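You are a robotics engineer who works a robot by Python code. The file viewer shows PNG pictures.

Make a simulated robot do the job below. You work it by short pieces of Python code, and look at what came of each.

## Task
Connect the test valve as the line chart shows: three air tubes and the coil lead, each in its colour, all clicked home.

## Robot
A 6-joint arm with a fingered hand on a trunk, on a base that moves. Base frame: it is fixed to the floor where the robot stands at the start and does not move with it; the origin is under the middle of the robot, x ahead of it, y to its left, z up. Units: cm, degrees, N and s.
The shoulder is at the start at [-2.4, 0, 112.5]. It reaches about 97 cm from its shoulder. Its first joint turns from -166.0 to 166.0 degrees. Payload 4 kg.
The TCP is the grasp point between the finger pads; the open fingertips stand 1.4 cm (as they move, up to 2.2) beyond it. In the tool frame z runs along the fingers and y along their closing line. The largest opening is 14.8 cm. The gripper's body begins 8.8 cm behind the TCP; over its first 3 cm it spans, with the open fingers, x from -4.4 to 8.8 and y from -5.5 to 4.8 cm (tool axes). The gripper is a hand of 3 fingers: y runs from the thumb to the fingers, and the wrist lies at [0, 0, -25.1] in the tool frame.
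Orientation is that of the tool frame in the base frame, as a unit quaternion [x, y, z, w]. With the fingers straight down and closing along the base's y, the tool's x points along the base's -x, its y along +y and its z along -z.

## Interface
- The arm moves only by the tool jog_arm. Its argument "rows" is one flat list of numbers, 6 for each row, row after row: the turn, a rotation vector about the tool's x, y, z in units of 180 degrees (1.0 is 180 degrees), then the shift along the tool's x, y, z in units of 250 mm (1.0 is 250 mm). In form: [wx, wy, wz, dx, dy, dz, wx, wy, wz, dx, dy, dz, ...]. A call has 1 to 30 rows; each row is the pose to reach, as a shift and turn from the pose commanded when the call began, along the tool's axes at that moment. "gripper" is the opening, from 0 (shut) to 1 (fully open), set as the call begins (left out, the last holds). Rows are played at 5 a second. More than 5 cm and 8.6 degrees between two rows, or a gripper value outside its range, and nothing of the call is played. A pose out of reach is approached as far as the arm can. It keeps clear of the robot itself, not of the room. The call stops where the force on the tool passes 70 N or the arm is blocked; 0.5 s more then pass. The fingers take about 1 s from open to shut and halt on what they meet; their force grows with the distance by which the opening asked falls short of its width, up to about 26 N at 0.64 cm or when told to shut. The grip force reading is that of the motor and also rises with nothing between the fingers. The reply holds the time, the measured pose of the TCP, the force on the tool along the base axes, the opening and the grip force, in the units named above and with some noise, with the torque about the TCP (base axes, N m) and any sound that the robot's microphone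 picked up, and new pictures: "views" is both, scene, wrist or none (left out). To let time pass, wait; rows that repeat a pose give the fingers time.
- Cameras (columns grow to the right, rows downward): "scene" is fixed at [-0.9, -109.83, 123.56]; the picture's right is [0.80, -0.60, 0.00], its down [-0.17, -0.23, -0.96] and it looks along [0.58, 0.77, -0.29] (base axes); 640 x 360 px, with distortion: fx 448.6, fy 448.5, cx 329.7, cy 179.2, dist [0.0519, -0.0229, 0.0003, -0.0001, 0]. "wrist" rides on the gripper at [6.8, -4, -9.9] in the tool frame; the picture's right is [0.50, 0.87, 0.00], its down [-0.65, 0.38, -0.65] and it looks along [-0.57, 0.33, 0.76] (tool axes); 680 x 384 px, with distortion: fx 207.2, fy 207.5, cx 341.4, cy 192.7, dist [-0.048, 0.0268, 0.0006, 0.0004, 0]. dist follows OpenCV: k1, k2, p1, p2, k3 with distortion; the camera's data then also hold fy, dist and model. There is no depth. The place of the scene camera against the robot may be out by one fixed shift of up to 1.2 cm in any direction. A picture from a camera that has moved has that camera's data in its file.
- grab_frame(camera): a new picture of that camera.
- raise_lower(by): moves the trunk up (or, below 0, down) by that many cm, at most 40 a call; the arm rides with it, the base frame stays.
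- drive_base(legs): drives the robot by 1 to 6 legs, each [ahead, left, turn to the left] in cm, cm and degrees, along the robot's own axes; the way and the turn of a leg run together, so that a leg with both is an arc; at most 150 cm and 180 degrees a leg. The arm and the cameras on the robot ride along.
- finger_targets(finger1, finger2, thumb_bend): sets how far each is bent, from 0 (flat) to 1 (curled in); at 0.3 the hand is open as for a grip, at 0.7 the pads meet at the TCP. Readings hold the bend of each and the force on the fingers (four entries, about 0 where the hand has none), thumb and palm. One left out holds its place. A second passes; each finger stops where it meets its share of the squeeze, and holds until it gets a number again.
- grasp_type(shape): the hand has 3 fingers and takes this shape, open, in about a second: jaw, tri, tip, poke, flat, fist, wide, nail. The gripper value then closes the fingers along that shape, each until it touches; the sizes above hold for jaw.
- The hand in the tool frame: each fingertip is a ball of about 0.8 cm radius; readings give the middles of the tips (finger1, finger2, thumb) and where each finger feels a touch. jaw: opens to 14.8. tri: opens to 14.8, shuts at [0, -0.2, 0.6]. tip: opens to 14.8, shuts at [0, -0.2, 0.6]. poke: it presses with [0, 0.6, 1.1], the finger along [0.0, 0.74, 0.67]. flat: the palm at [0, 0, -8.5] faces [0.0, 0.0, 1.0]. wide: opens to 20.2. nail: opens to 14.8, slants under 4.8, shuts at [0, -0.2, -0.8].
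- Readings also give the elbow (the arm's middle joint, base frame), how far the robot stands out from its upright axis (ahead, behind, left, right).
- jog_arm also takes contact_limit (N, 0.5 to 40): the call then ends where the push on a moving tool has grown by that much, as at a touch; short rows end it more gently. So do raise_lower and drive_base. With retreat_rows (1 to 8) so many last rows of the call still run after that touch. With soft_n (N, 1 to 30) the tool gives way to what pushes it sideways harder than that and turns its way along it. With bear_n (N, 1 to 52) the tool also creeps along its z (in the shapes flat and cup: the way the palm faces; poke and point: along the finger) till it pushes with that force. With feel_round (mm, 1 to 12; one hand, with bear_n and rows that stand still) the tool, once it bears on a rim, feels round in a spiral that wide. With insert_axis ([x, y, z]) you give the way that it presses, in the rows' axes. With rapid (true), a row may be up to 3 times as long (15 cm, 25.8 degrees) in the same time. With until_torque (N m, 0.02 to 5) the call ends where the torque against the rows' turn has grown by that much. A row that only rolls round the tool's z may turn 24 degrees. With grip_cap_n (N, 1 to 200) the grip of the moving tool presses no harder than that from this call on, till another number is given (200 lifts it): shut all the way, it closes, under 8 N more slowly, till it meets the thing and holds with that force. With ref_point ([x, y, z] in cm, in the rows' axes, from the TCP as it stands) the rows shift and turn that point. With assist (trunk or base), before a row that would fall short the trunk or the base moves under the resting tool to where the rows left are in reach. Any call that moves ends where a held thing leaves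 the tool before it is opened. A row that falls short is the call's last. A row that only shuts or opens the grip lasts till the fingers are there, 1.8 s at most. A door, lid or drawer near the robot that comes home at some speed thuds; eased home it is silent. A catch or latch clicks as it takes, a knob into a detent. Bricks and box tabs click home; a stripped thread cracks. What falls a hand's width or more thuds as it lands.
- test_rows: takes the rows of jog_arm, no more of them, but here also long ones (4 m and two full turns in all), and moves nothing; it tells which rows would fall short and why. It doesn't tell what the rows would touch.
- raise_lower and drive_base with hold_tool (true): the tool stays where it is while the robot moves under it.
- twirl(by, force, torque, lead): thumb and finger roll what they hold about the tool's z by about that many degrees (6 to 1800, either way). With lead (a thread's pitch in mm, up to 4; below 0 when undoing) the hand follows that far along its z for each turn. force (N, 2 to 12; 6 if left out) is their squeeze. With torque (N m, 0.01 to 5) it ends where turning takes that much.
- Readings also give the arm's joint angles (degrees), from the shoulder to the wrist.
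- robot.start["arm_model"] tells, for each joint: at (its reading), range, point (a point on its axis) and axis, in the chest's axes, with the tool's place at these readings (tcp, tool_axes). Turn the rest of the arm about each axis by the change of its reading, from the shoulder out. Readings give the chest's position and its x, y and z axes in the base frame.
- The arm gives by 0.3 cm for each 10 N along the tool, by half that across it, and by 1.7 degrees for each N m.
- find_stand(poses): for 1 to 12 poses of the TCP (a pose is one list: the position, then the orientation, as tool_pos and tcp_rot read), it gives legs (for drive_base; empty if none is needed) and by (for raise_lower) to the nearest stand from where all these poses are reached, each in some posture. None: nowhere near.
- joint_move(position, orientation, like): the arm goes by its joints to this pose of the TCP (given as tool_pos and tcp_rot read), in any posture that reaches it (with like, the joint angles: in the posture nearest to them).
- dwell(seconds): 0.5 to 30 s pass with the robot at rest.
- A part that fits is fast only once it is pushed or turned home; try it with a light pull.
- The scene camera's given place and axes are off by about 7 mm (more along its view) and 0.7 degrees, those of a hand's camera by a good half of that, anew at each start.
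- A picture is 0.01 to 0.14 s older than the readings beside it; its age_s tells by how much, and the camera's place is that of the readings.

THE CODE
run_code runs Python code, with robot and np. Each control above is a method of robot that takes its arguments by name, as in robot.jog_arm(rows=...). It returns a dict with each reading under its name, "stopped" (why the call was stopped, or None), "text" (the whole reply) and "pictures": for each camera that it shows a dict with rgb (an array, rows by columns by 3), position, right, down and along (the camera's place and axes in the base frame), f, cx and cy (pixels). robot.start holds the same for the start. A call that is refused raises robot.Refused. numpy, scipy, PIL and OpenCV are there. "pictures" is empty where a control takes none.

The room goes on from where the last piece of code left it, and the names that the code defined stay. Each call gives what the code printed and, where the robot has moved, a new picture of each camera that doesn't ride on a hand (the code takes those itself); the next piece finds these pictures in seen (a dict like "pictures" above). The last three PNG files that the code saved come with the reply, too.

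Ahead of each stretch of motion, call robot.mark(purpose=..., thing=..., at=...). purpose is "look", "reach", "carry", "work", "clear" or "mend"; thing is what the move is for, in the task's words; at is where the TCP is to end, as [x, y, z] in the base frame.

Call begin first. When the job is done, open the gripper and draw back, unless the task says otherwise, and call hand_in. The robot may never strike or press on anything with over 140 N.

Request:
begin()

```text
The code runs in /workdir/runs/start0.
time: 0.0
tool_pos: [13.75, -40.02, 112.24]
tcp_rot: [0.0, 1.0, 0.0, 0.001]
force: [0.3, 0.0, 0.0]
ft_torque: [-0.01, 0.01, 0.0]
width: 14.79
gripper_force: 0.0
shape: jaw
bend: [0.3, 0.3, 0.3]
finger forces: [0.0, 0.1, 0.0, 0.0, 0.1, 0.1]
fingertips: [[7.1, 4.2, 0.6], [-7.06, 4.03, 0.65], [0.07, -8.22, 0.65]]
joint angles: [72.2, 7.4, 0.0, 105.4, 8.0, 65.1, -165.5]
elbow: [5.14, -8.32, 148.46]
trunk travel left (down, up): [-27.5, 4.2]
robot x, y, heading: [-0.14, 0.35, -0.1]
stands out: [26.0, 27.8, 35.7, 49.0]
chest position: [-5.36, 0.03, 112.93]
chest axes: [[0.9912, 0.0, -0.1322], [0.0, 1.0, 0.0], [0.1322, 0.0, 0.9912]]
at 0 s; pictures: scene
```

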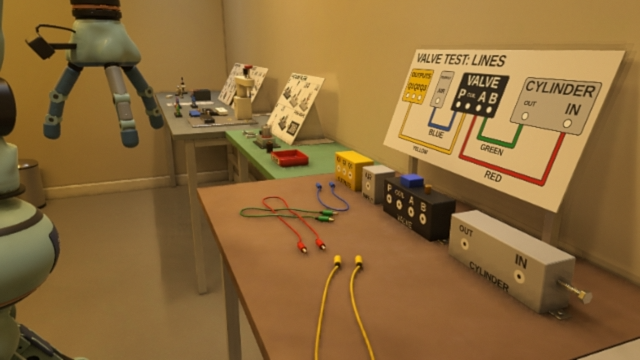

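```python
import numpy as np, cv2
from PIL import Image
print({k:(v if k!='pictures' else None) for k,v in robot.start.items()})
r=robot.grab_frame(camera='scene')
print(r.keys()); print(r['text'])
p=r['pictures']['scene']
print({k:v for k,v in p.items() if k!='rgb'})
S0=p
im=Image.fromarray(p['rgb'])
im.resize((1920,1080),Image.LANCZOS).save('s0.png')
im.crop((380,30,640,220)).resize((1560,1140),Image.LANCZOS).save('s0chart.png')
r=robot.grab_frame(camera='wrist')
p=r['pictures']['wrist']
print({k:v for k,v in p.items() if k!='rgb'})
Image.fromarray(p['rgb']).resize((1360,768),Image.LANCZOS).save('w0.png')
```

```text
{'stopped': None, 'text': 'time: 0.0\ntool_pos: [13.75, -40.02, 112.24]\ntcp_rot: [0.0, 1.0, 0.0, 0.001]\nforce: [0.3, 0.0, 0.0]\nft_torque: [-0.01, 0.01, 0.0]\nwidth: 14.79\ngripper_force: 0.0\nshape: jaw\nbend: [0.3, 0.3, 0.3]\nfinger forces: [0.0, 0.1, 0.0, 0.0, 0.1, 0.1]\nfingertips: [[7.1, 4.2, 0.6], [-7.06, 4.03, 0.65], [0.07, -8.22, 0.65]]\njoint angles: [72.2, 7.4, 0.0, 105.4, 8.0, 65.1, -165.5]\nelbow: [5.14, -8.32, 148.46]\ntrunk travel left (down, up): [-27.5, 4.2]\nrobot x, y, heading: [-0.14, 0.35, -0.1]\nstands out: [26.0, 27.8, 35.7, 49.0]\nchest position: [-5.36, 0.03, 112.93]\nchest axes: [[0.9912, 0.0, -0.1322], [0.0, 1.0, 0.0], [0.1322, 0.0, 0.9912]]', 'time': 0.0, 'tool_pos': [13.75, -40.02, 112.24], 'tcp_rot': [0.0, 1.0, 0.0, 0.001], 'force': [0.3, 0.0, 0.0], 'ft_torque': [-0.01, 0.01, 0.0], 'width': 14.79, 'gripper_force': 0.0, 'shape': 'jaw', 'bend': [0.3, 0.3, 0.3], 'finger forces': [0.0, 0.1, 0.0, 0.0, 0.1, 0.1], 'fingertips': [[7.1, 4.2, 0.6], [-7.06, 4.03, 0.65], [0.07, -8.22, 0.65]], 'joint angles': [72.2, 7.4, 0.0, 105.4, 8.0, 65.1, -165.5], 'elbow': [5.14, -8.32, 148.46], 'trunk travel left (down, up)': [-27.5, 4.2], 'robot x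, y, heading': [-0.14, 0.35, -0.1], 'stands out': [26.0, 27.8, 35.7, 49.0], 'chest position': [-5.36, 0.03, 112.93], 'chest axes': [[0.9912, 0.0, -0.1322], [0.0, 1.0, 0.0], [0.1322, 0.0, 0.9912]], 'pictures': None, 'arm_model': {'at': [72.25, 7.39, 0.0, 105.43, 8.02, 65.07, -165.5], 'range': [[-164.0, 164.0], [-84.0, 118.0], [0.0, 0.0], [2.0, 147.0], [-164.0, 164.0], [-115.0, 115.0], [-172.0, 172.0]], 'point': [[3.0, 0.0, -16.75], [3.0, 0.0, 0.0], [3.44, -1.38, 11.14], [5.62, -8.18, 36.64], [9.18, -19.29, 35.86], [15.78, -39.92, 26.75], [16.71, -39.92, 19.81]], 'axis': [[0.0, 0.0, -1.0], [0.9524, 0.3049, 0.0], [0.0, 0.0, 0.0], [0.9524, 0.3049, 0.0], [0.2811, -0.8779, -0.3877], [0.9596, 0.2504, 0.1286], [0.1329, 0.0, -0.9911]], 'slides': [False, False, False, False, False, False, False], 'tcp': [19.11, -39.92, 1.9], 'tool_axes': [[-0.9911, -0.0001, -0.1329], [-0.0001, 1.0, 0.0], [0.1329, 0.0, -0.9911]]}}
dict_keys(['stopped', 'text', 'taken', 'pictures'])
taken
{'position': array([  -0.9 , -109.83,  123.56]), 'right': array([ 0.7994, -0.6008,  0.    ]), 'down': array([-0.1717, -0.2285, -0.9583]), 'along': array([ 0.5757,  0.7661, -0.2859]), 'f': 448.6, 'cx': 329.7, 'cy': 179.2, 'fy': 448.5, 'dist': array([ 0.0519, -0.0229,  0.0003, -0.0001,  0.    ]), 'model': 'radial', 'age_s': 0.069}
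{'position': array([  6.88, -43.85, 122.25]), 'right': array([-5.006e-01,  8.657e-01,  1.000e-04]), 'down': array([0.6547, 0.3786, 0.6543]), 'along': array([ 0.5664,  0.3275, -0.7563]), 'f': 207.2, 'cx': 341.4, 'cy': 192.7, 'fy': 207.5, 'dist': array([-0.048 ,  0.0268,  0.0006,  0.0004,  0.    ]), 'model': 'radial', 'age_s': 0.013}
at 0 s; pictures: s0.png, s0chart.png, w0.png
```

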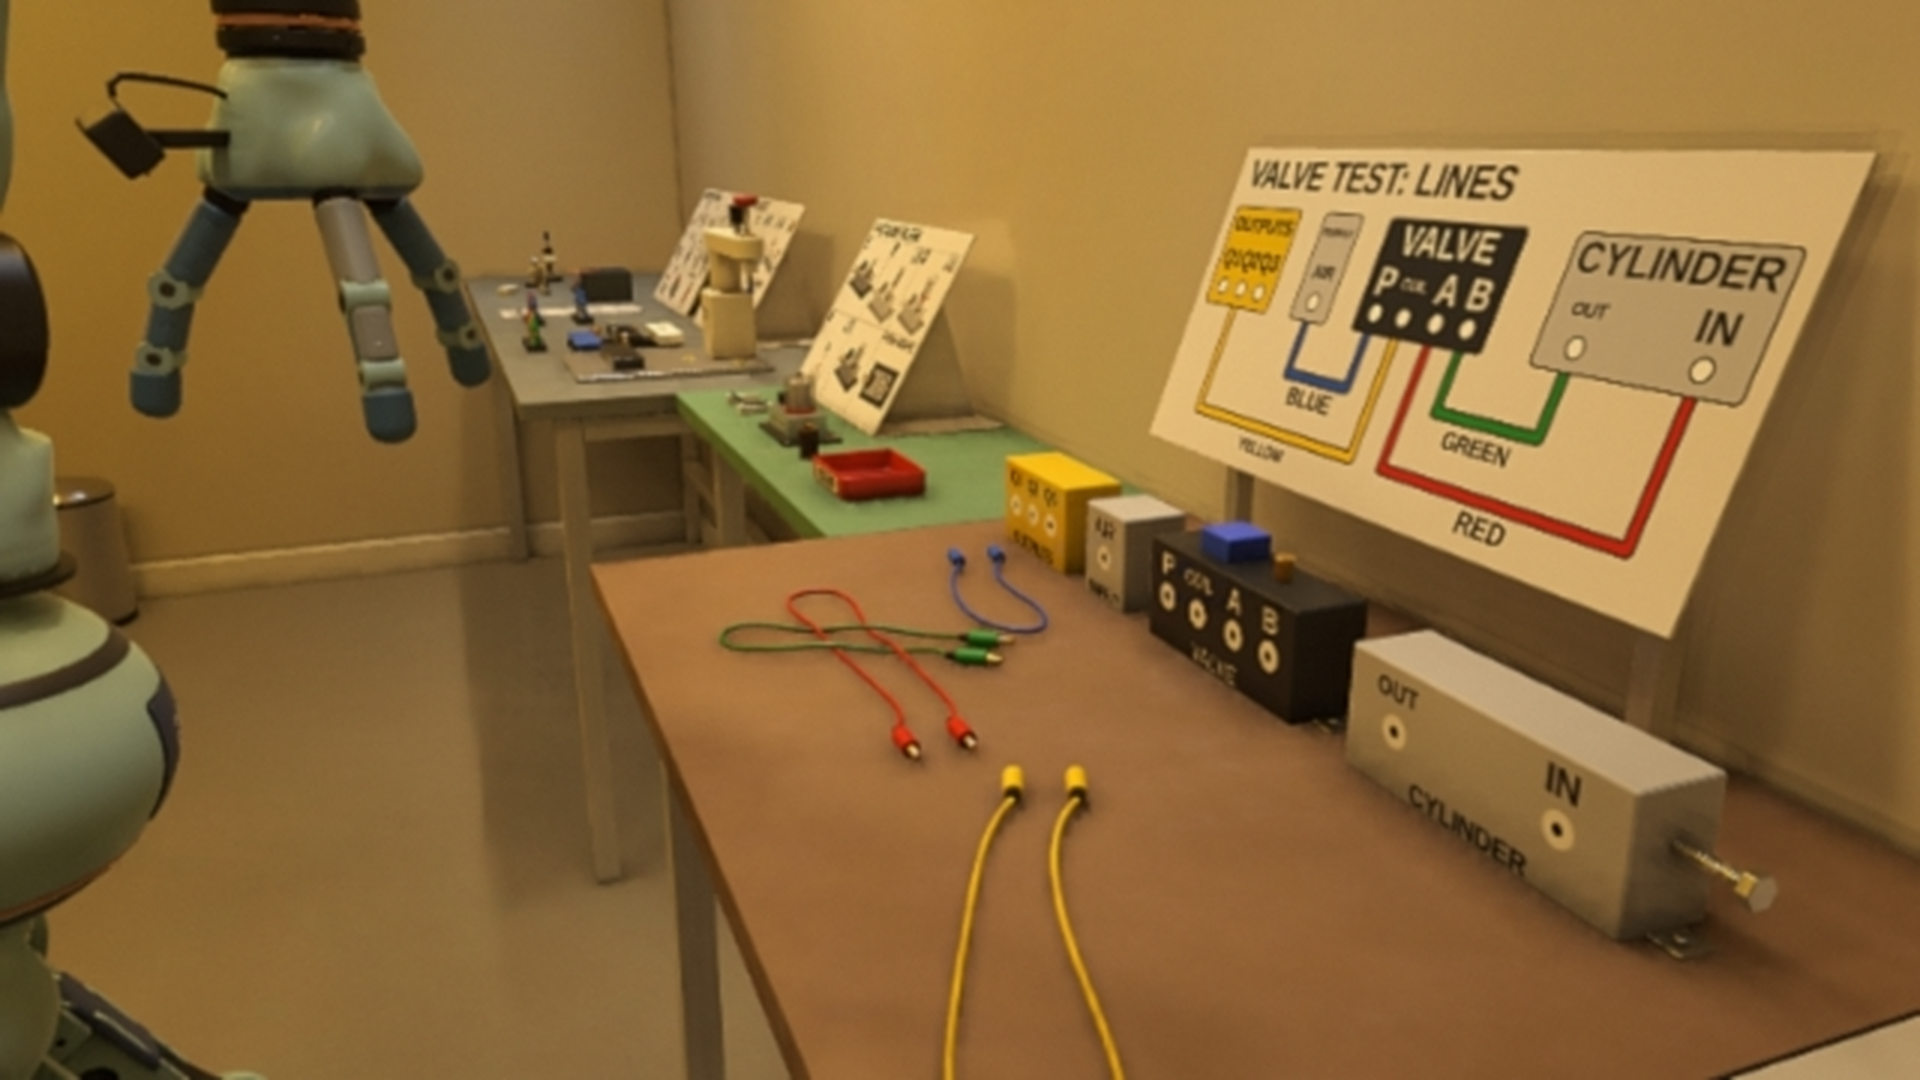

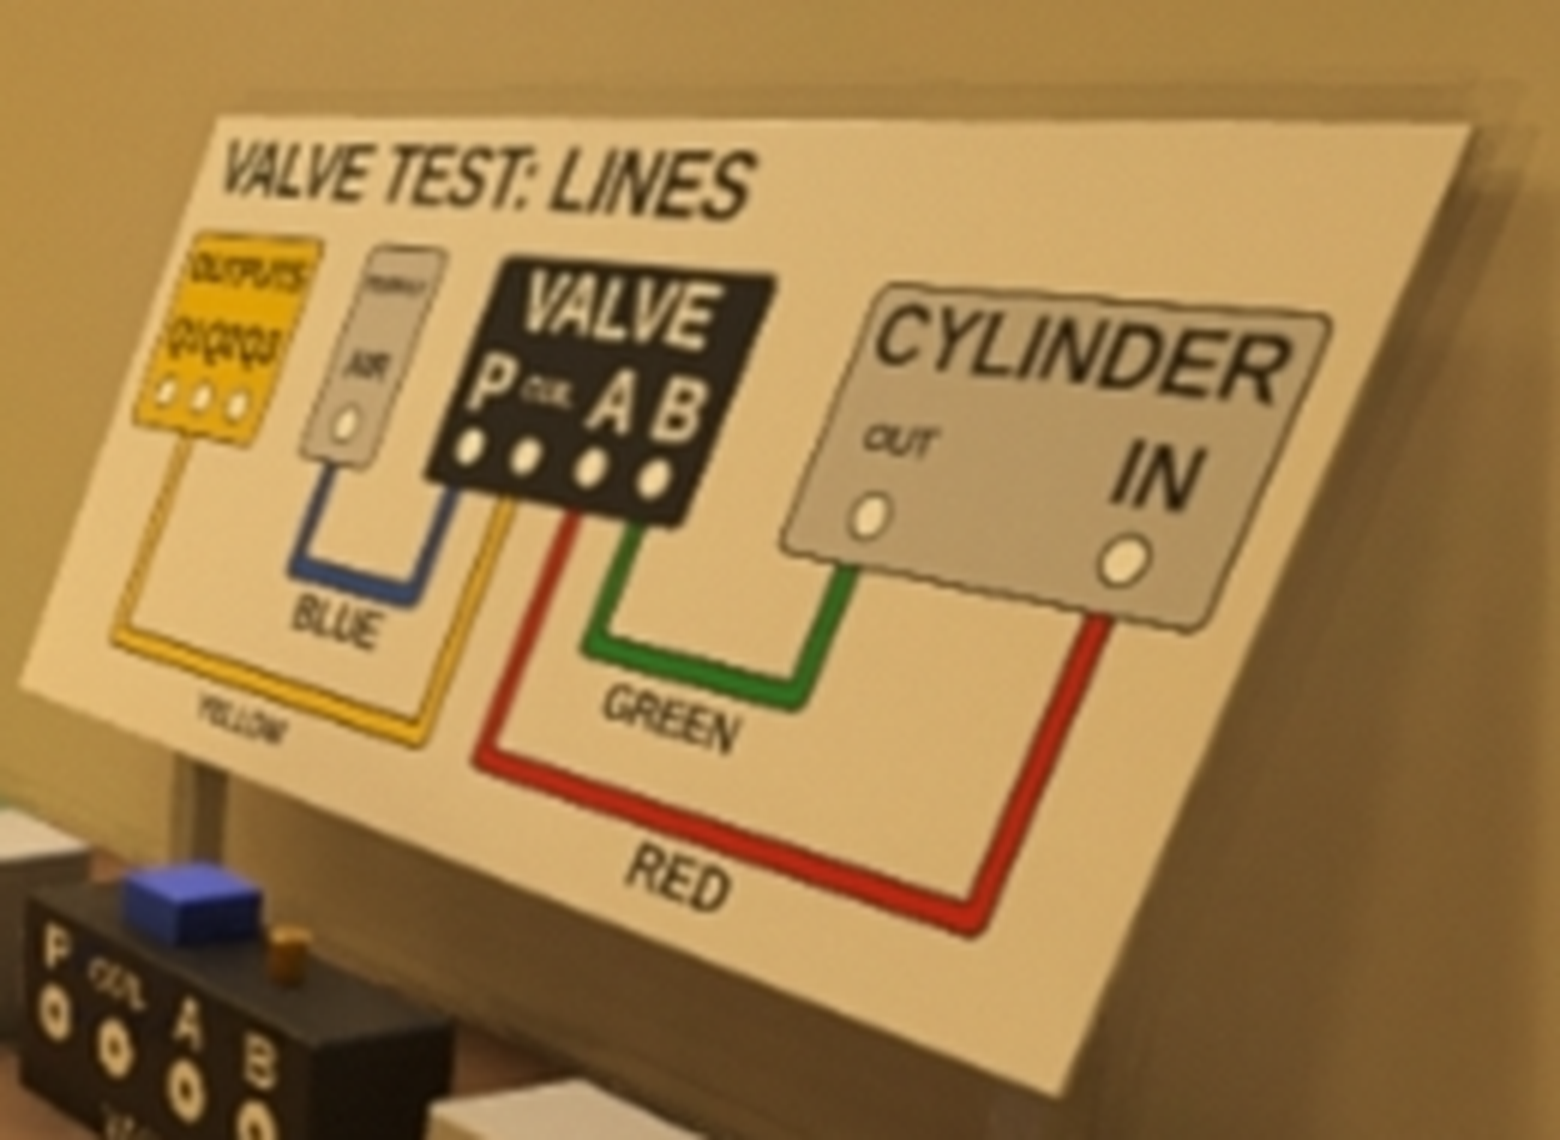

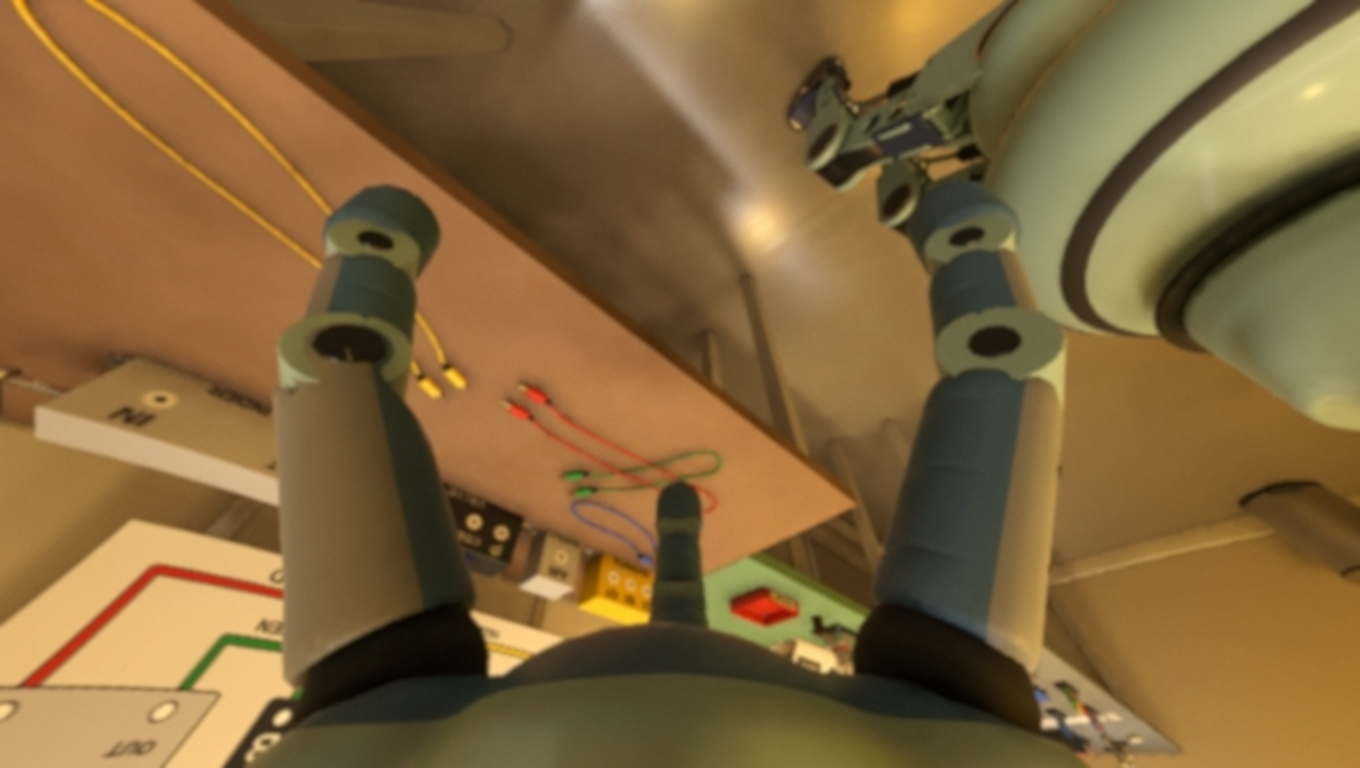

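```python
from scipy.spatial.transform import Rotation as Rot
np.set_printoptions(precision=2,suppress=True,linewidth=160)
def avg(cam,n=6):
    ps=[robot.grab_frame(camera=cam)['pictures'][cam] for i in range(n)]
    p=dict(ps[-1]); p['rgb']=np.mean([q['rgb'].astype(float) for q in ps],0)
    for k in ['position','right','down','along']:
        p[k]=np.mean([q[k] for q in ps],0)
    return p
def K(p): return np.array([[p['f'],0,p['cx']],[0,p['fy'],p['cy']],[0,0,1.]])
def Rm(p):
    M=np.array([p['right'],p['down'],p['along']]).T
    u,s,vt=np.linalg.svd(M); return u@vt
def ray(p,uv):
    n=cv2.undistortPointsIter(np.array(uv,float).reshape(-1,1,2),K(p),np.array(p['dist'],float),None,None,(3,50,1e-9)).reshape(2)
    d=Rm(p)@np.array([n[0],n[1],1]); return np.array(p['position'],float),d/np.linalg.norm(d)
def proj(p,X):
    X=np.array(X,float).reshape(-1,3); c=(X-p['position'])@Rm(p)
    uv,_=cv2.projectPoints(c,np.zeros(3),np.zeros(3),K(p),np.array(p['dist'],float)); return uv.reshape(-1,2).squeeze()
def onz(p,uv,z):
    o,d=ray(p,uv); return o+d*(z-o[2])/d[2]
def onplane(p,uv,P0,n):
    o,d=ray(p,uv); return o+d*((np.array(P0)-o)@n)/(d@n)
def tri(obs):
    A=np.zeros((3,3));b=np.zeros(3);rs=[ray(p,uv) for p,uv in obs]
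    for o,d in rs:
        M=np.eye(3)-np.outer(d,d);A+=M;b+=M@o
    X=np.linalg.solve(A,b)
    return X,[float(np.linalg.norm(np.cross(X-o,d))) for o,d in rs]
def crop(p,box,s,name,grid=10,pts=None,gain=1.0):
    a=np.clip(np.array(p['rgb'],float)*gain,0,255).astype(np.uint8)
    x0,y0,x1,y1=box
    im=cv2.resize(a[y0:y1,x0:x1],None,fx=s,fy=s,interpolation=cv2.INTER_CUBIC)
    im=np.ascontiguousarray(im)
    if grid:
        for x in range((x0//grid+1)*grid,x1,grid):
            X=int((x-x0+0.5)*s); cv2.line(im,(X,0),(X,8),(255,255,255),1)
            if (x//grid)%2==0: cv2.putText(im,str(x),(X-14,22),0,0.45,(255,255,255),1)
        for y in range((y0//grid+1)*grid,y1,grid):
            Y=int((y-y0+0.5)*s); cv2.line(im,(0,Y),(8,Y),(255,255,255),1)
            if (y//grid)%2==0: cv2.putText(im,str(y),(10,Y+5),0,0.45,(255,255,255),1)
    if pts is not None:
        for u,v in np.array(pts).reshape(-1,2):
            c=(int(round((u-x0+0.5)*s)),int(round((v-y0+0.5)*s)))
            cv2.drawMarker(im,c,(0,255,255),cv2.MARKER_CROSS,9,1)
    Image.fromarray(im).save(name)
def un(box,s,X,Y): return np.array([X/s+box[0]-0.5,Y/s+box[1]-0.5])
S0=avg('scene',10); W0=avg('wrist',10)
crop(S0,(230,140,470,290),7,'a.png')
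crop(W0,(190,170,390,330),7,'b.png')
crop(S0,(420,180,620,330),7,'c.png')
```

```text
at 0 s; pictures: a.png, b.png, c.png
```

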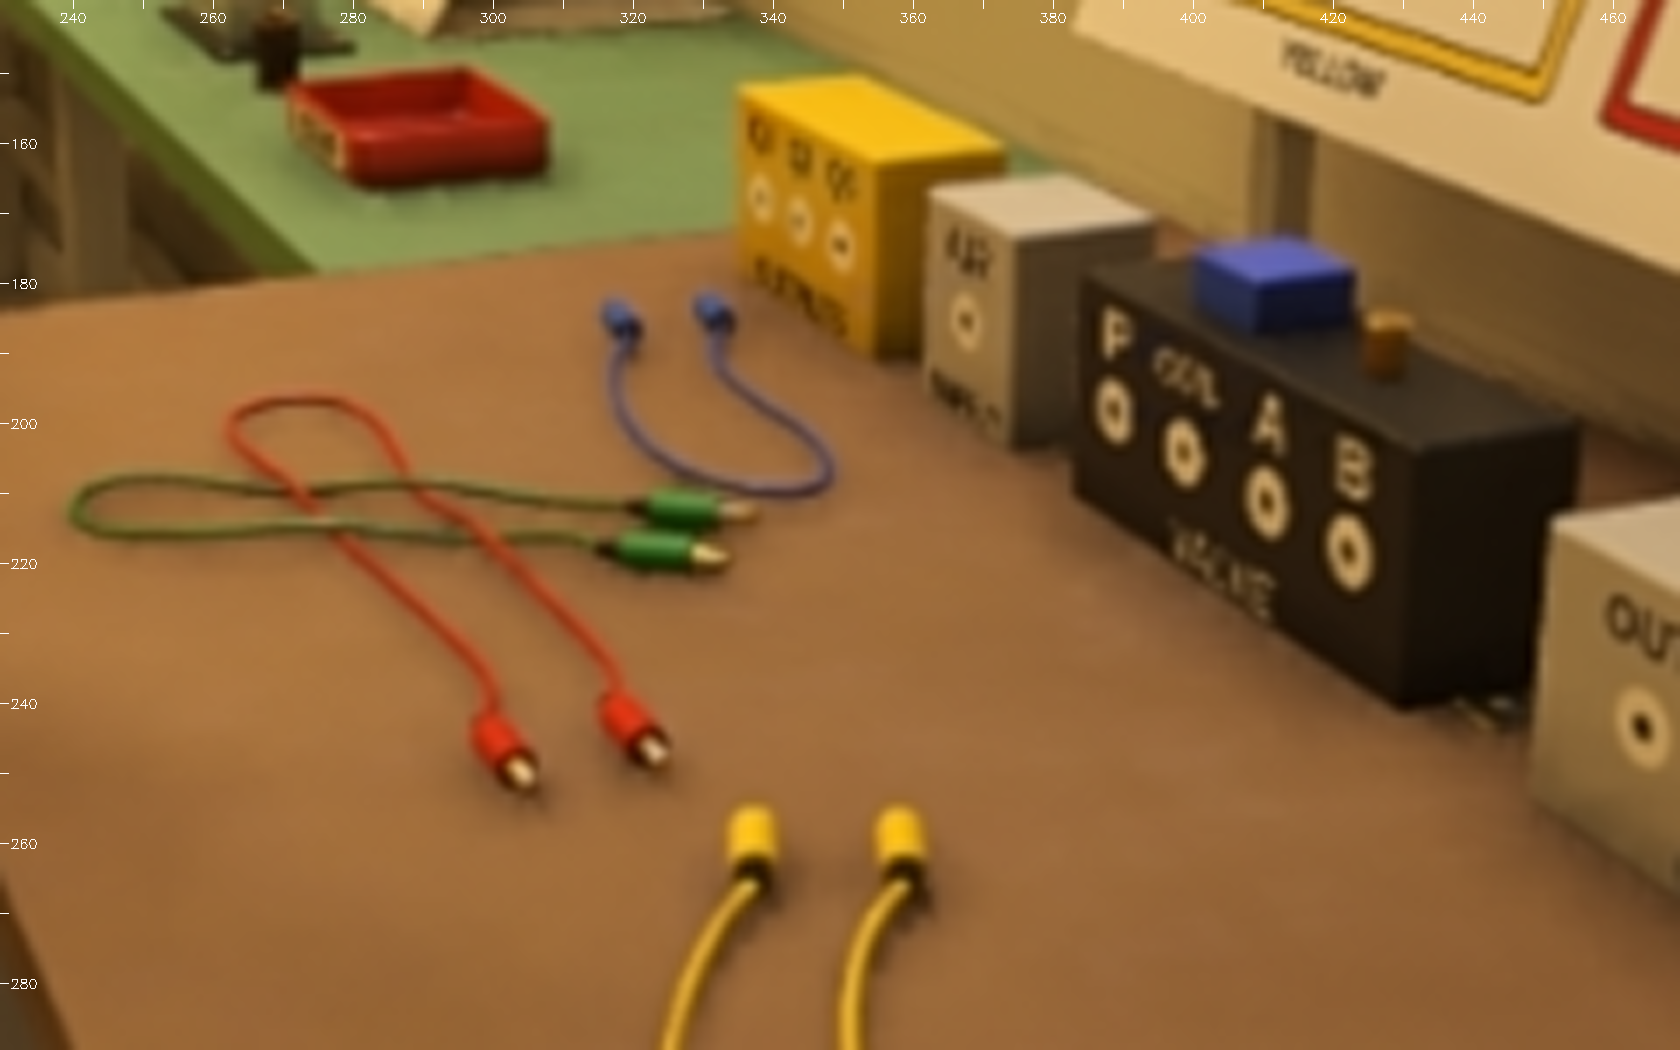

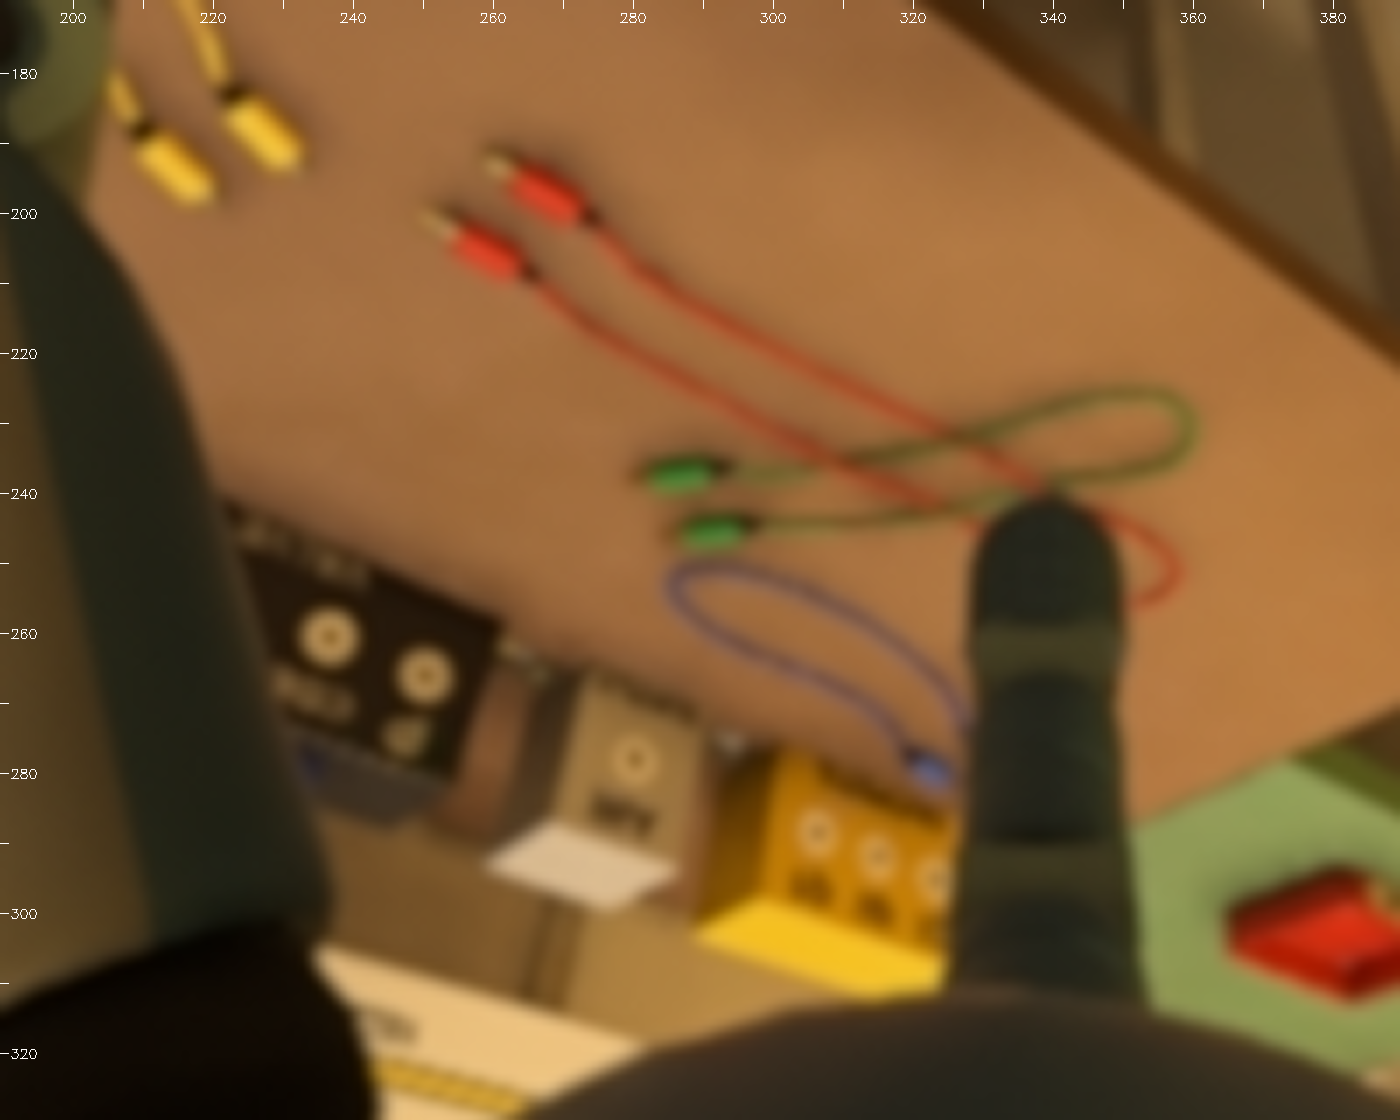

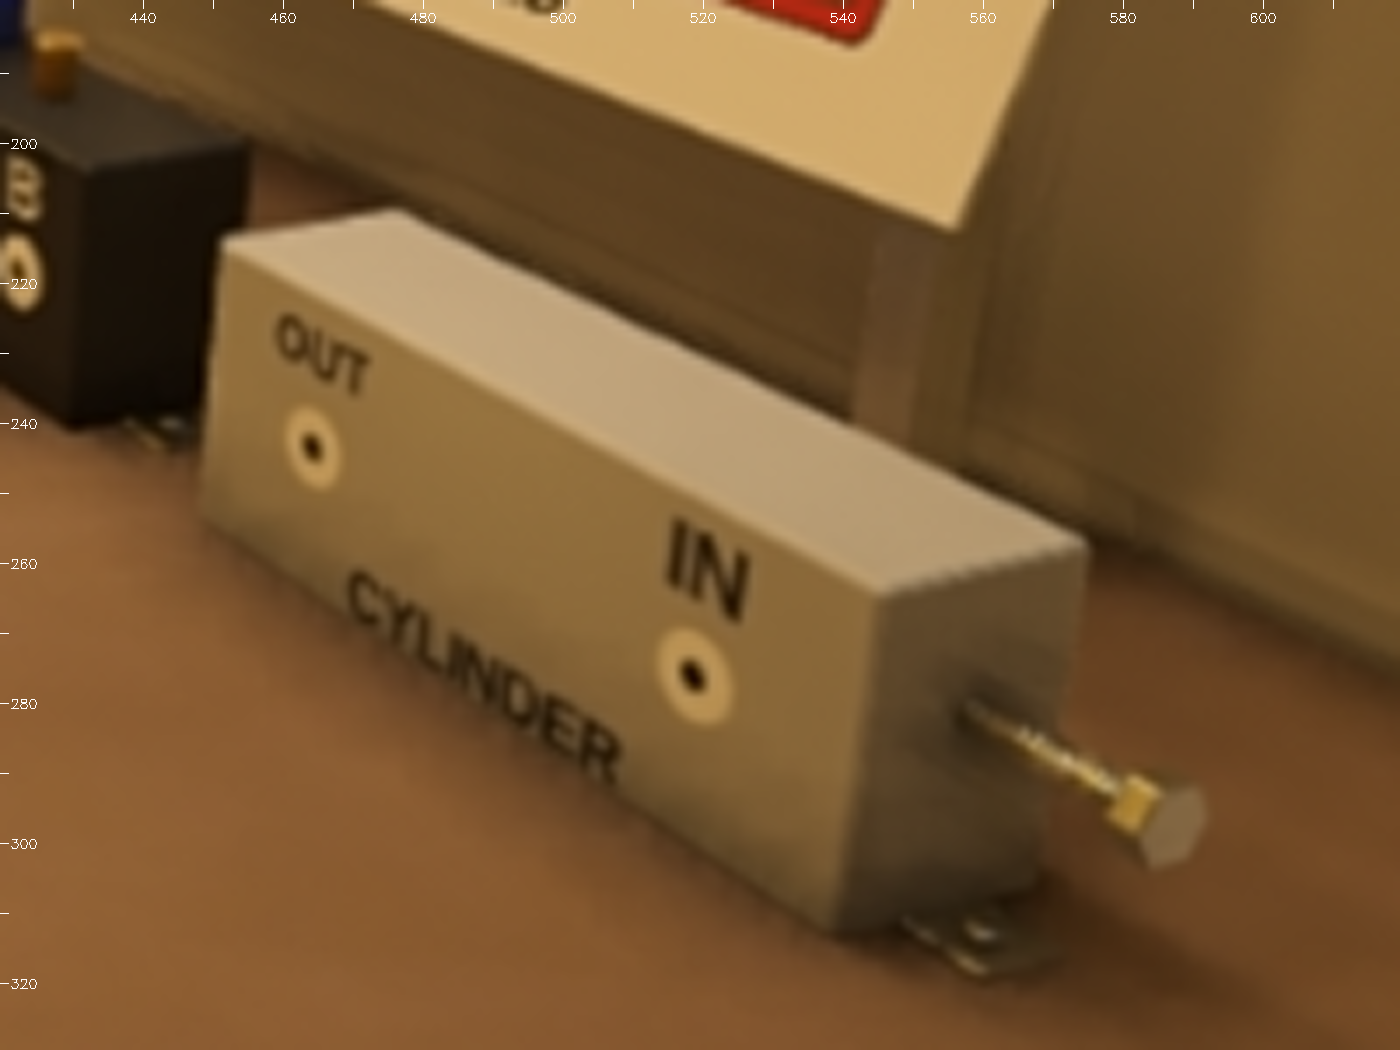

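```python
A=lambda X,Y:un((230,140),7,X,Y); B=lambda X,Y:un((190,170),7,X,Y); C=lambda X,Y:un((420,180),7,X,Y)
pairs={'y1':(A(752,835),B(265,133)),'y2':(A(900,835),B(176,169)),
'r1':(A(498,742),B(547,195)),'r2':(A(630,722),B(488,254)),
'g1':(A(655,550),B(680,475)),'g2':(A(685,509),B(712,533)),
'b2':(A(712,308),B(932,771)),
'P':(A(1114,410),B(425,675)),'COIL':(A(1183,453),B(329,637)),'AIR':(A(966,320),B(635,759)),
'Q3':(A(840,245),B(818,832)),'Q2':(A(799,221),B(878,855)),
'IN':(C(694,677),np.array([159.5/2-.5,399/2-.5])),
'corner':(np.array([591/3-.5,566/3-.5]),np.array([855/2-.5,505/2-.5]))}
T0={}
for k,(a,b) in pairs.items():
    X,e=tri([(S0,a),(W0,b)]);T0[k]=X;print(k,X,np.round(e,2))
```

```text
y1 [ 44.94 -51.34  86.57] [0.34 0.34]
y2 [ 48.02 -53.64  86.58] [0.34 0.34]
r1 [ 42.88 -42.59  86.58] [0.41 0.41]
r2 [ 46.67 -43.55  86.5 ] [0.41 0.41]
g1 [ 54.84 -33.55  86.64] [0.44 0.44]
g2 [ 57.92 -31.02  86.61] [0.47 0.47]
b2 [ 71.93 -13.87  86.7 ] [0.35 0.35]
P [ 69.54 -39.13  89.85] [0.36 0.36]
COIL [ 68.52 -43.35  89.82] [0.41 0.41]
AIR [ 72.06 -28.88  89.9 ] [0.32 0.32]
Q3 [ 74.58 -18.61  89.93] [0.31 0.31]
Q2 [ 75.45 -14.94  89.93] [0.3 0.3]
IN [ 60.15 -77.29  89.69] [0.43 0.43]
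corner [41.16  6.74 86.  ] [0.45 0.45]
at 0 s; pictures: none, as the robot has not moved
```

```python
crop(S0,(15,0,185,160),7,'a.png',gain=1.5)
zt=85.9
for k,uv in {'yel_bot':A(872,358),'air_bot':A(1012,450),'valve_bl':A(1074,492),'valve_br':A(1402,710),'cyl_bl':C(200,515),'cyl_br':C(832,936),'cyl_back':C(1037,890),'edge1':np.array([591/3,566/3]),'edge2':np.array([805/3,1075/3])}.items():
    print(k,onz(S0,uv,zt))
n=np.array([np.cos(np.radians(-13.8)),np.sin(np.radians(-13.8)),0]);P0=T0['P']
for k,uv in {'yel_tl':A(738,90),'yel_tr':A(875,166),'air_tl':A(930,188),'air_tr':A(1015,238),'valve_tl':A(1085,272),'valve_tr':A(1418,450),'cyl_tl':C(222,240),'cyl_tr':C(880,597),
 'Q1':A(760,198),'Q2':A(799,221),'Q3':A(840,245),'AIR':A(966,320),'P':A(1114,410),'COIL':A(1183,453),'A':A(1266,502),'B':A(1349,552),'OUT':C(313,447),'IN':C(694,677)}.items():
    print(k,onplane(S0,uv,P0,n))
for k,uv in {'r1nose':A(530,782),'r1front':A(515,766),'r1back':A(484,720),'g1nose':A(730,558),'g1front':A(693,553),'g1back':A(617,548),'g1relief':A(597,548),'g2nose':A(760,513),'g2front':A(720,511),'g2back':A(648,508),'b1':A(619,318),'b2':A(712,308)}.items():
    print(k,onz(S0,uv,zt+0.7))
```

```text
yel_bot [ 73.71 -21.52  85.9 ]
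air_bot [ 70.93 -32.57  85.9 ]
valve_bl [ 69.76 -36.98  85.9 ]
valve_br [ 64.98 -55.57  85.9 ]
cyl_bl [ 63.51 -61.29  85.9 ]
cyl_br [ 58.21 -81.8   85.9 ]
cyl_back [ 63.37 -83.43  85.9 ]
edge1 [40.54  5.65 85.9 ]
edge2 [ 21.7  -66.97  85.9 ]
yel_tl [77.02 -8.69 93.65]
yel_tr [ 73.93 -21.25  93.47]
air_tl [ 72.84 -25.69  93.73]
air_tr [ 71.29 -32.01  93.52]
valve_tl [ 70.13 -36.74  93.61]
valve_tr [ 65.65 -54.97  93.48]
cyl_tl [ 64.23 -60.75  93.48]
cyl_tr [ 59.18 -81.33  93.19]
Q1 [ 76.47 -10.91  89.56]
Q2 [ 75.56 -14.65  89.56]
Q3 [ 74.64 -18.37  89.56]
AIR [ 72.12 -28.65  89.52]
P [ 69.6  -38.89  89.42]
COIL [ 68.56 -43.12  89.34]
A [ 67.41 -47.79  89.34]
B [ 66.36 -52.09  89.31]
OUT [ 63.23 -64.81  89.27]
IN [ 60.21 -77.13  89.16]
r1nose [ 41.54 -45.73  86.6 ]
r1front [ 41.76 -44.67  86.6 ]
r1back [ 42.71 -41.69  86.6 ]
g1nose [ 55.61 -36.15  86.6 ]
g1front [ 54.93 -35.1   86.6 ]
g1back [ 53.24 -33.3   86.6 ]
g1relief [ 52.73 -32.91  86.6 ]
g2nose [ 58.82 -33.58  86.6 ]
g2front [ 57.88 -32.64  86.6 ]
g2back [ 56.14 -30.99  86.6 ]
b1 [ 67.61 -13.25  86.6 ]
b2 [ 71.35 -14.39  86.6 ]
at 0 s; pictures: a.png
```

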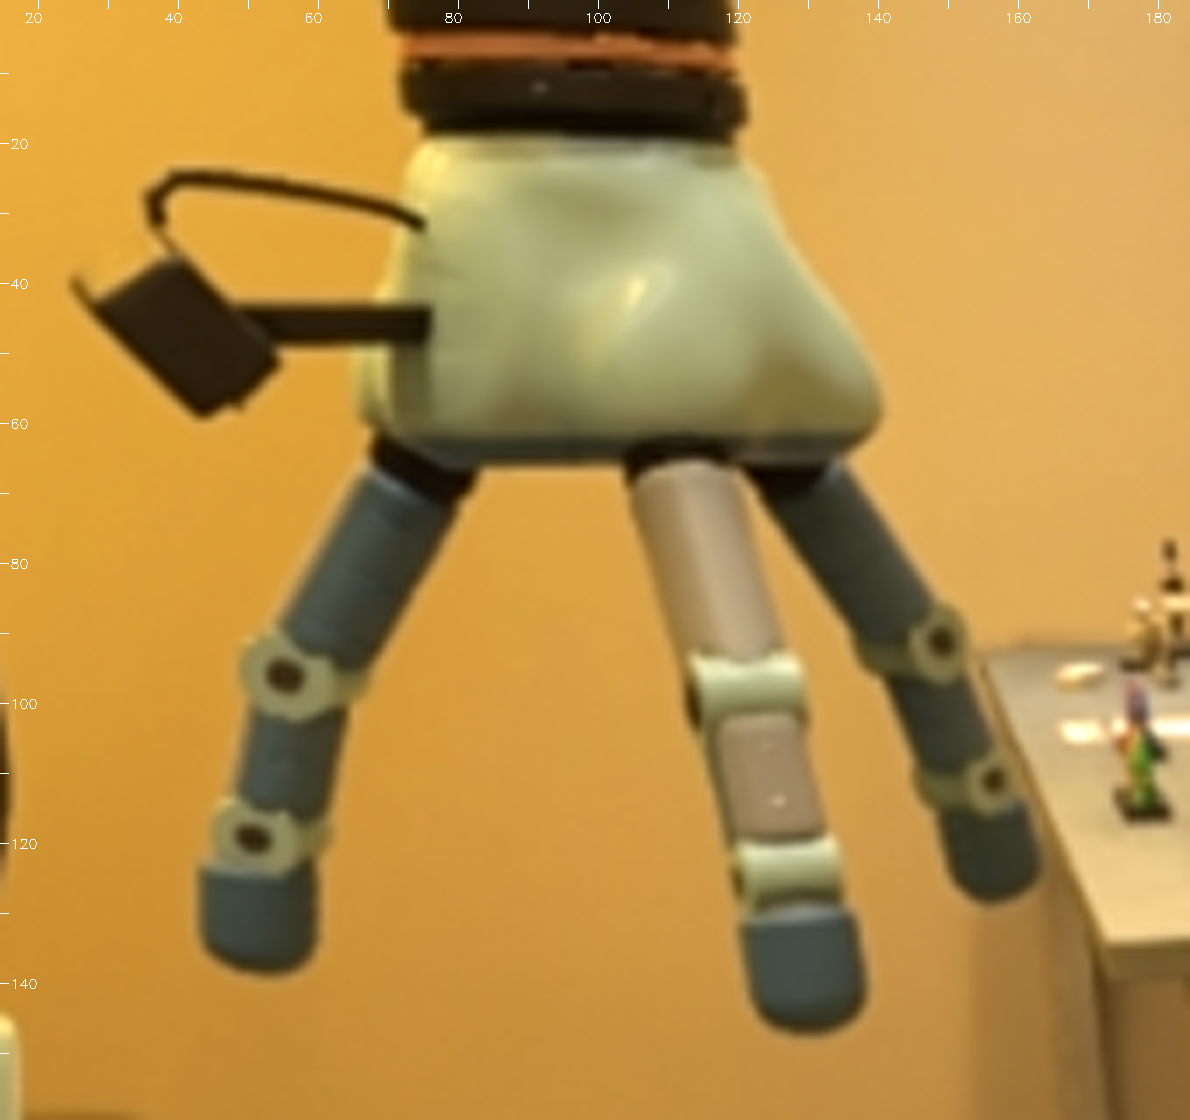

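```python
R0=Rot.from_quat(robot.start['tcp_rot']).as_matrix();t0=np.array(robot.start['tool_pos'])
H=lambda X,Y:un((15,0),7,X,Y)
for az,pts in [(30,{'base':H(432,455),'pip':H(303,680),'dip':H(270,836),'tip':H(258,915)}),(150,{'base':H(790,455),'pip':H(910,645),'dip':H(964,785),'tip':H(990,852)})]:
    e=np.array([np.cos(np.radians(az)),np.sin(np.radians(az)),0]);nn=R0@np.cross(e,[0,0,1])
    for k,uv in pts.items():
        X=R0.T@(onplane(S0,uv,t0,nn)-t0);print(az,k,round(X@e,2),round(X[2],2))
tips=np.array(robot.start['fingertips'])@R0.T+t0
print(proj(S0,tips),H(258,915),H(990,852),H(803,970))
print(proj(W0,tips))
print([m for m in dir(robot) if not m.startswith('_')])
```

```text
30 base 4.37 -8.56
30 pip 7.42 -4.25
30 dip 8.54 -1.18
30 tip 9.03 0.4
150 base 2.92 -8.47
150 pip 5.47 -4.41
150 dip 6.52 -1.25
150 tip 7.06 0.33
[[ 57.96 131.37]
 [161.31 122.21]
 [135.21 140.04]] [ 51.36 130.21] [155.93 121.21] [129.21 138.07]
[[477.76 114.31]
 [339.51 250.03]
 [201.89 111.63]]
['Refused', 'start']
at 0 s; pictures: none, as the robot has not moved
```

```python
print('chart br',tri([(S0,C(957,232)),(W0,np.array([132/2,519/2]))]))
nU=np.array([np.cos(np.radians(-13.8)),np.sin(np.radians(-13.8)),0]); nV=np.array([-nU[1],nU[0],0])
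UV=np.array([nU,nV,[0,0,1.]])
X,_=tri([(S0,C(957,232)),(W0,np.array([132/2,519/2]))]);print(UV@X)
am=robot.start['arm_model']
def fk(q):
    R=np.eye(3);t=np.zeros(3);pts=[]
    for i in range(7):
        ax=np.array(am['axis'][i]);p=np.array(am['point'][i]);pts.append(R@p+t)
        if np.linalg.norm(ax)<.5: continue
        Ri=Rot.from_rotvec(ax/np.linalg.norm(ax)*np.radians(q[i]-am['at'][i])).as_matrix()
        t=t+R@(p-Ri@p);R=R@Ri
    return R@np.array(am['tcp'])+t,R@np.array(am['tool_axes']).T,pts
Cp=np.array(robot.start['chest position']);CR=np.array(robot.start['chest axes']).T
p,R,_=fk(robot.start['joint angles']);print(Cp+CR@p,CR@R)
from scipy.optimize import least_squares
def ik(pos,Rt,q0,Cp,CR):
    idx=[0,1,3,4,5,6]
    def f(x):
        q=np.zeros(7);q[idx]=x;p,R,_=fk(q)
        return np.r_[Cp+CR@p-pos,20*Rot.from_matrix((CR@R).T@Rt).as_rotvec()]
    s=least_squares(f,np.array(q0,float)[idx]);q=np.zeros(7);q[idx]=s.x;return q,np.abs(s.fun).max()
ef=np.array([-np.sqrt(3)/2,.5,0]);ez=np.array([0,0,1.]);el=np.cross(ef,ez)
def Rgrip(head,th,roll=0):
    th=np.radians(th);h=np.radians(head)
    Gt=np.array([np.cos(th)*ef+np.sin(th)*ez,el,np.sin(th)*ef-np.cos(th)*ez]).T
    Gw=Rot.from_euler('ZX',[head,roll],degrees=True).as_matrix()
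    return Gw@Gt.T
for stand in [(9,-28),(6,-28)]:
    b=UV.T@np.array([*stand,0]);Rz=Rot.from_euler('z',-13.8,degrees=True).as_matrix()
    cp=b+Rz@Cp;cr=Rz@CR;print('stand',b)
    for k,(X,h) in {'r1':((42.3,-43.1,86.6),-106),'r2':((46.5,-43.6,86.6),-106),'g1':((54.1,-34.2,86.6),-45),'y1':((45,-51.3,86.6),53),'y2':((48,-53.6,86.6),53),'b1':((67.6,-13.3,86.6),75),'b2':((71.4,-14.4,86.6),75),
        'Q2':((74,-14.3,89.5),-14),'A':((66,-47.4,89.5),-14),'IN':((58.7,-76.8,89.5),-14)}.items():
        q,e=ik(np.array(X),Rgrip(h,30),[10,40,0,80,0,40,-60-(h+14)],cp,cr);print(k,q.round(0),round(e,2))
crop(S0,(255,195,315,230),22,'a.png',gain=1.3)
```

```text
chart br (array([ 72.31, -75.71,  96.91]), [0.44499621721869953, 0.444996217218693])
[ 88.29 -56.28  96.91]
[ 13.86 -39.88 112.29] [[-1. -0.  0.]
 [-0.  1.  0.]
 [-0.  0. -1.]]
stand [  2.06 -29.34   0.  ]
r1 [-11.  34.   0. 113. -47.  44.  83.] 0.0
r2 [-11.  38.   0. 104. -44.  47.  78.] 0.0
g1 [-18.  34.   0. 114. -82.  25.  65.] 0.0
y1 [  27.   38.    0.  105.   51.   45. -195.] 0.0
y2 [  27.   42.    0.   96.   48.   48. -190.] 0.0
b1 [ -17.   55.    0.   65.   36.   49. -156.] 0.0
b2 [ -16.   62.    0.   50.   33.   56. -151.] 0.0
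Q2 [-30.  53.   0.  66. -35.  32.  -5.] 0.0
A [  2.  41.   0.  90.   7.  12. -68.] 0.0
IN [  30.   54.    0.   65.   34.   33. -114.] 0.0
stand [ -0.85 -28.62   0.  ]
r1 [-10.  37.   0. 107. -45.  46.  79.] 0.0
r2 [-10.  41.   0.  97. -42.  50.  74.] 0.0
g1 [-17.  37.   0. 108. -75.  25.  56.] 0.0
y1 [  25.   41.    0.   99.   49.   47. -191.] 0.0
y2 [  25.   45.    0.   90.   46.   50. -185.] 0.0
b1 [ -16.   61.    0.   54.   33.   54. -152.] 0.0
b2 [ -15.   71.    0.   31.   30.   65. -145.] 0.0
Q2 [-28.  58.   0.  56. -30.  36. -12.] 0.0
A [  2.  44.   0.  82.   5.  16. -66.] 0.0
IN [  29.   58.    0.   54.   29.   37. -108.] 0.0
at 0 s; pictures: a.png
```

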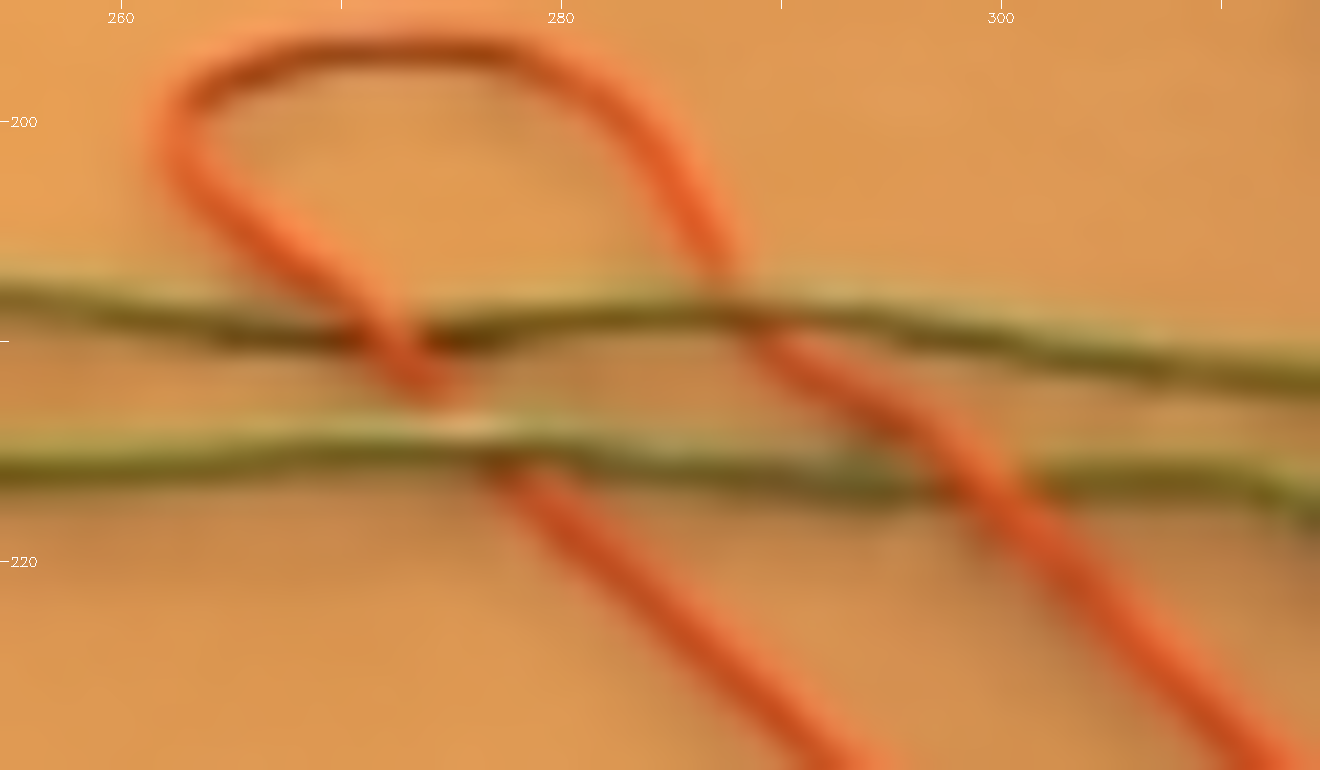

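```python
def show(r,keys=('time','stopped','tool_pos','force','ft_torque','width','gripper_force','bend','finger forces','fingertips','joint angles')):
    print(' | '.join(f'{k}: {r.get(k)}' for k in keys))
    ex=[k for k in r if k not in robot.start and k not in ('pictures','text')]
    if ex: print({k:r[k] for k in ex})
robot.mark(purpose='reach',thing='green air tube',at=[54.1,-34.2,86.7])
r=robot.finger_targets(finger1=0.6,finger2=0.0,thumb_bend=0.6)
print(r['text'])
S=avg('scene',3);crop(S,(15,0,205,160),6,'a.png',gain=1.5)
W=avg('wrist',3);crop(W,(0,0,680,384),2,'b.png',grid=0)
```

```text
time: 1.3
tool_pos: [13.75, -40.02, 112.24]
tcp_rot: [0.0, 1.0, 0.0, 0.001]
force: [0.4, 0.1, 0.3]
mean force: [0.31, -0.07, 0.06]
ft_torque: [0.02, 0.01, -0.01]
width: 4.7
gripper_force: 0.0
shape: fingers
bend: [0.55, 0.0, 0.6]
finger forces: [0.0, 0.0, 0.0, 0.0, 0.0, 0.0]
fingertips: [[2.91, 1.69, 1.03], [-9.76, 5.61, -1.4], [-0.07, -3.83, 1.13]]
joint angles: [72.2, 7.4, 0.0, 105.4, 8.0, 65.1, -165.5]
elbow: [5.14, -8.32, 148.46]
trunk travel left (down, up): [-27.5, 4.2]
robot x, y, heading: [-0.14, 0.35, -0.1]
stands out: [26.0, 27.8, 35.7, 46.7]
chest position: [-5.36, 0.03, 112.93]
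chest axes: [[0.9912, 0.0, -0.1322], [0.0, 1.0, 0.0], [0.1322, 0.0, 0.9912]]
at 1 s; pictures: scene, a.png, b.png
```

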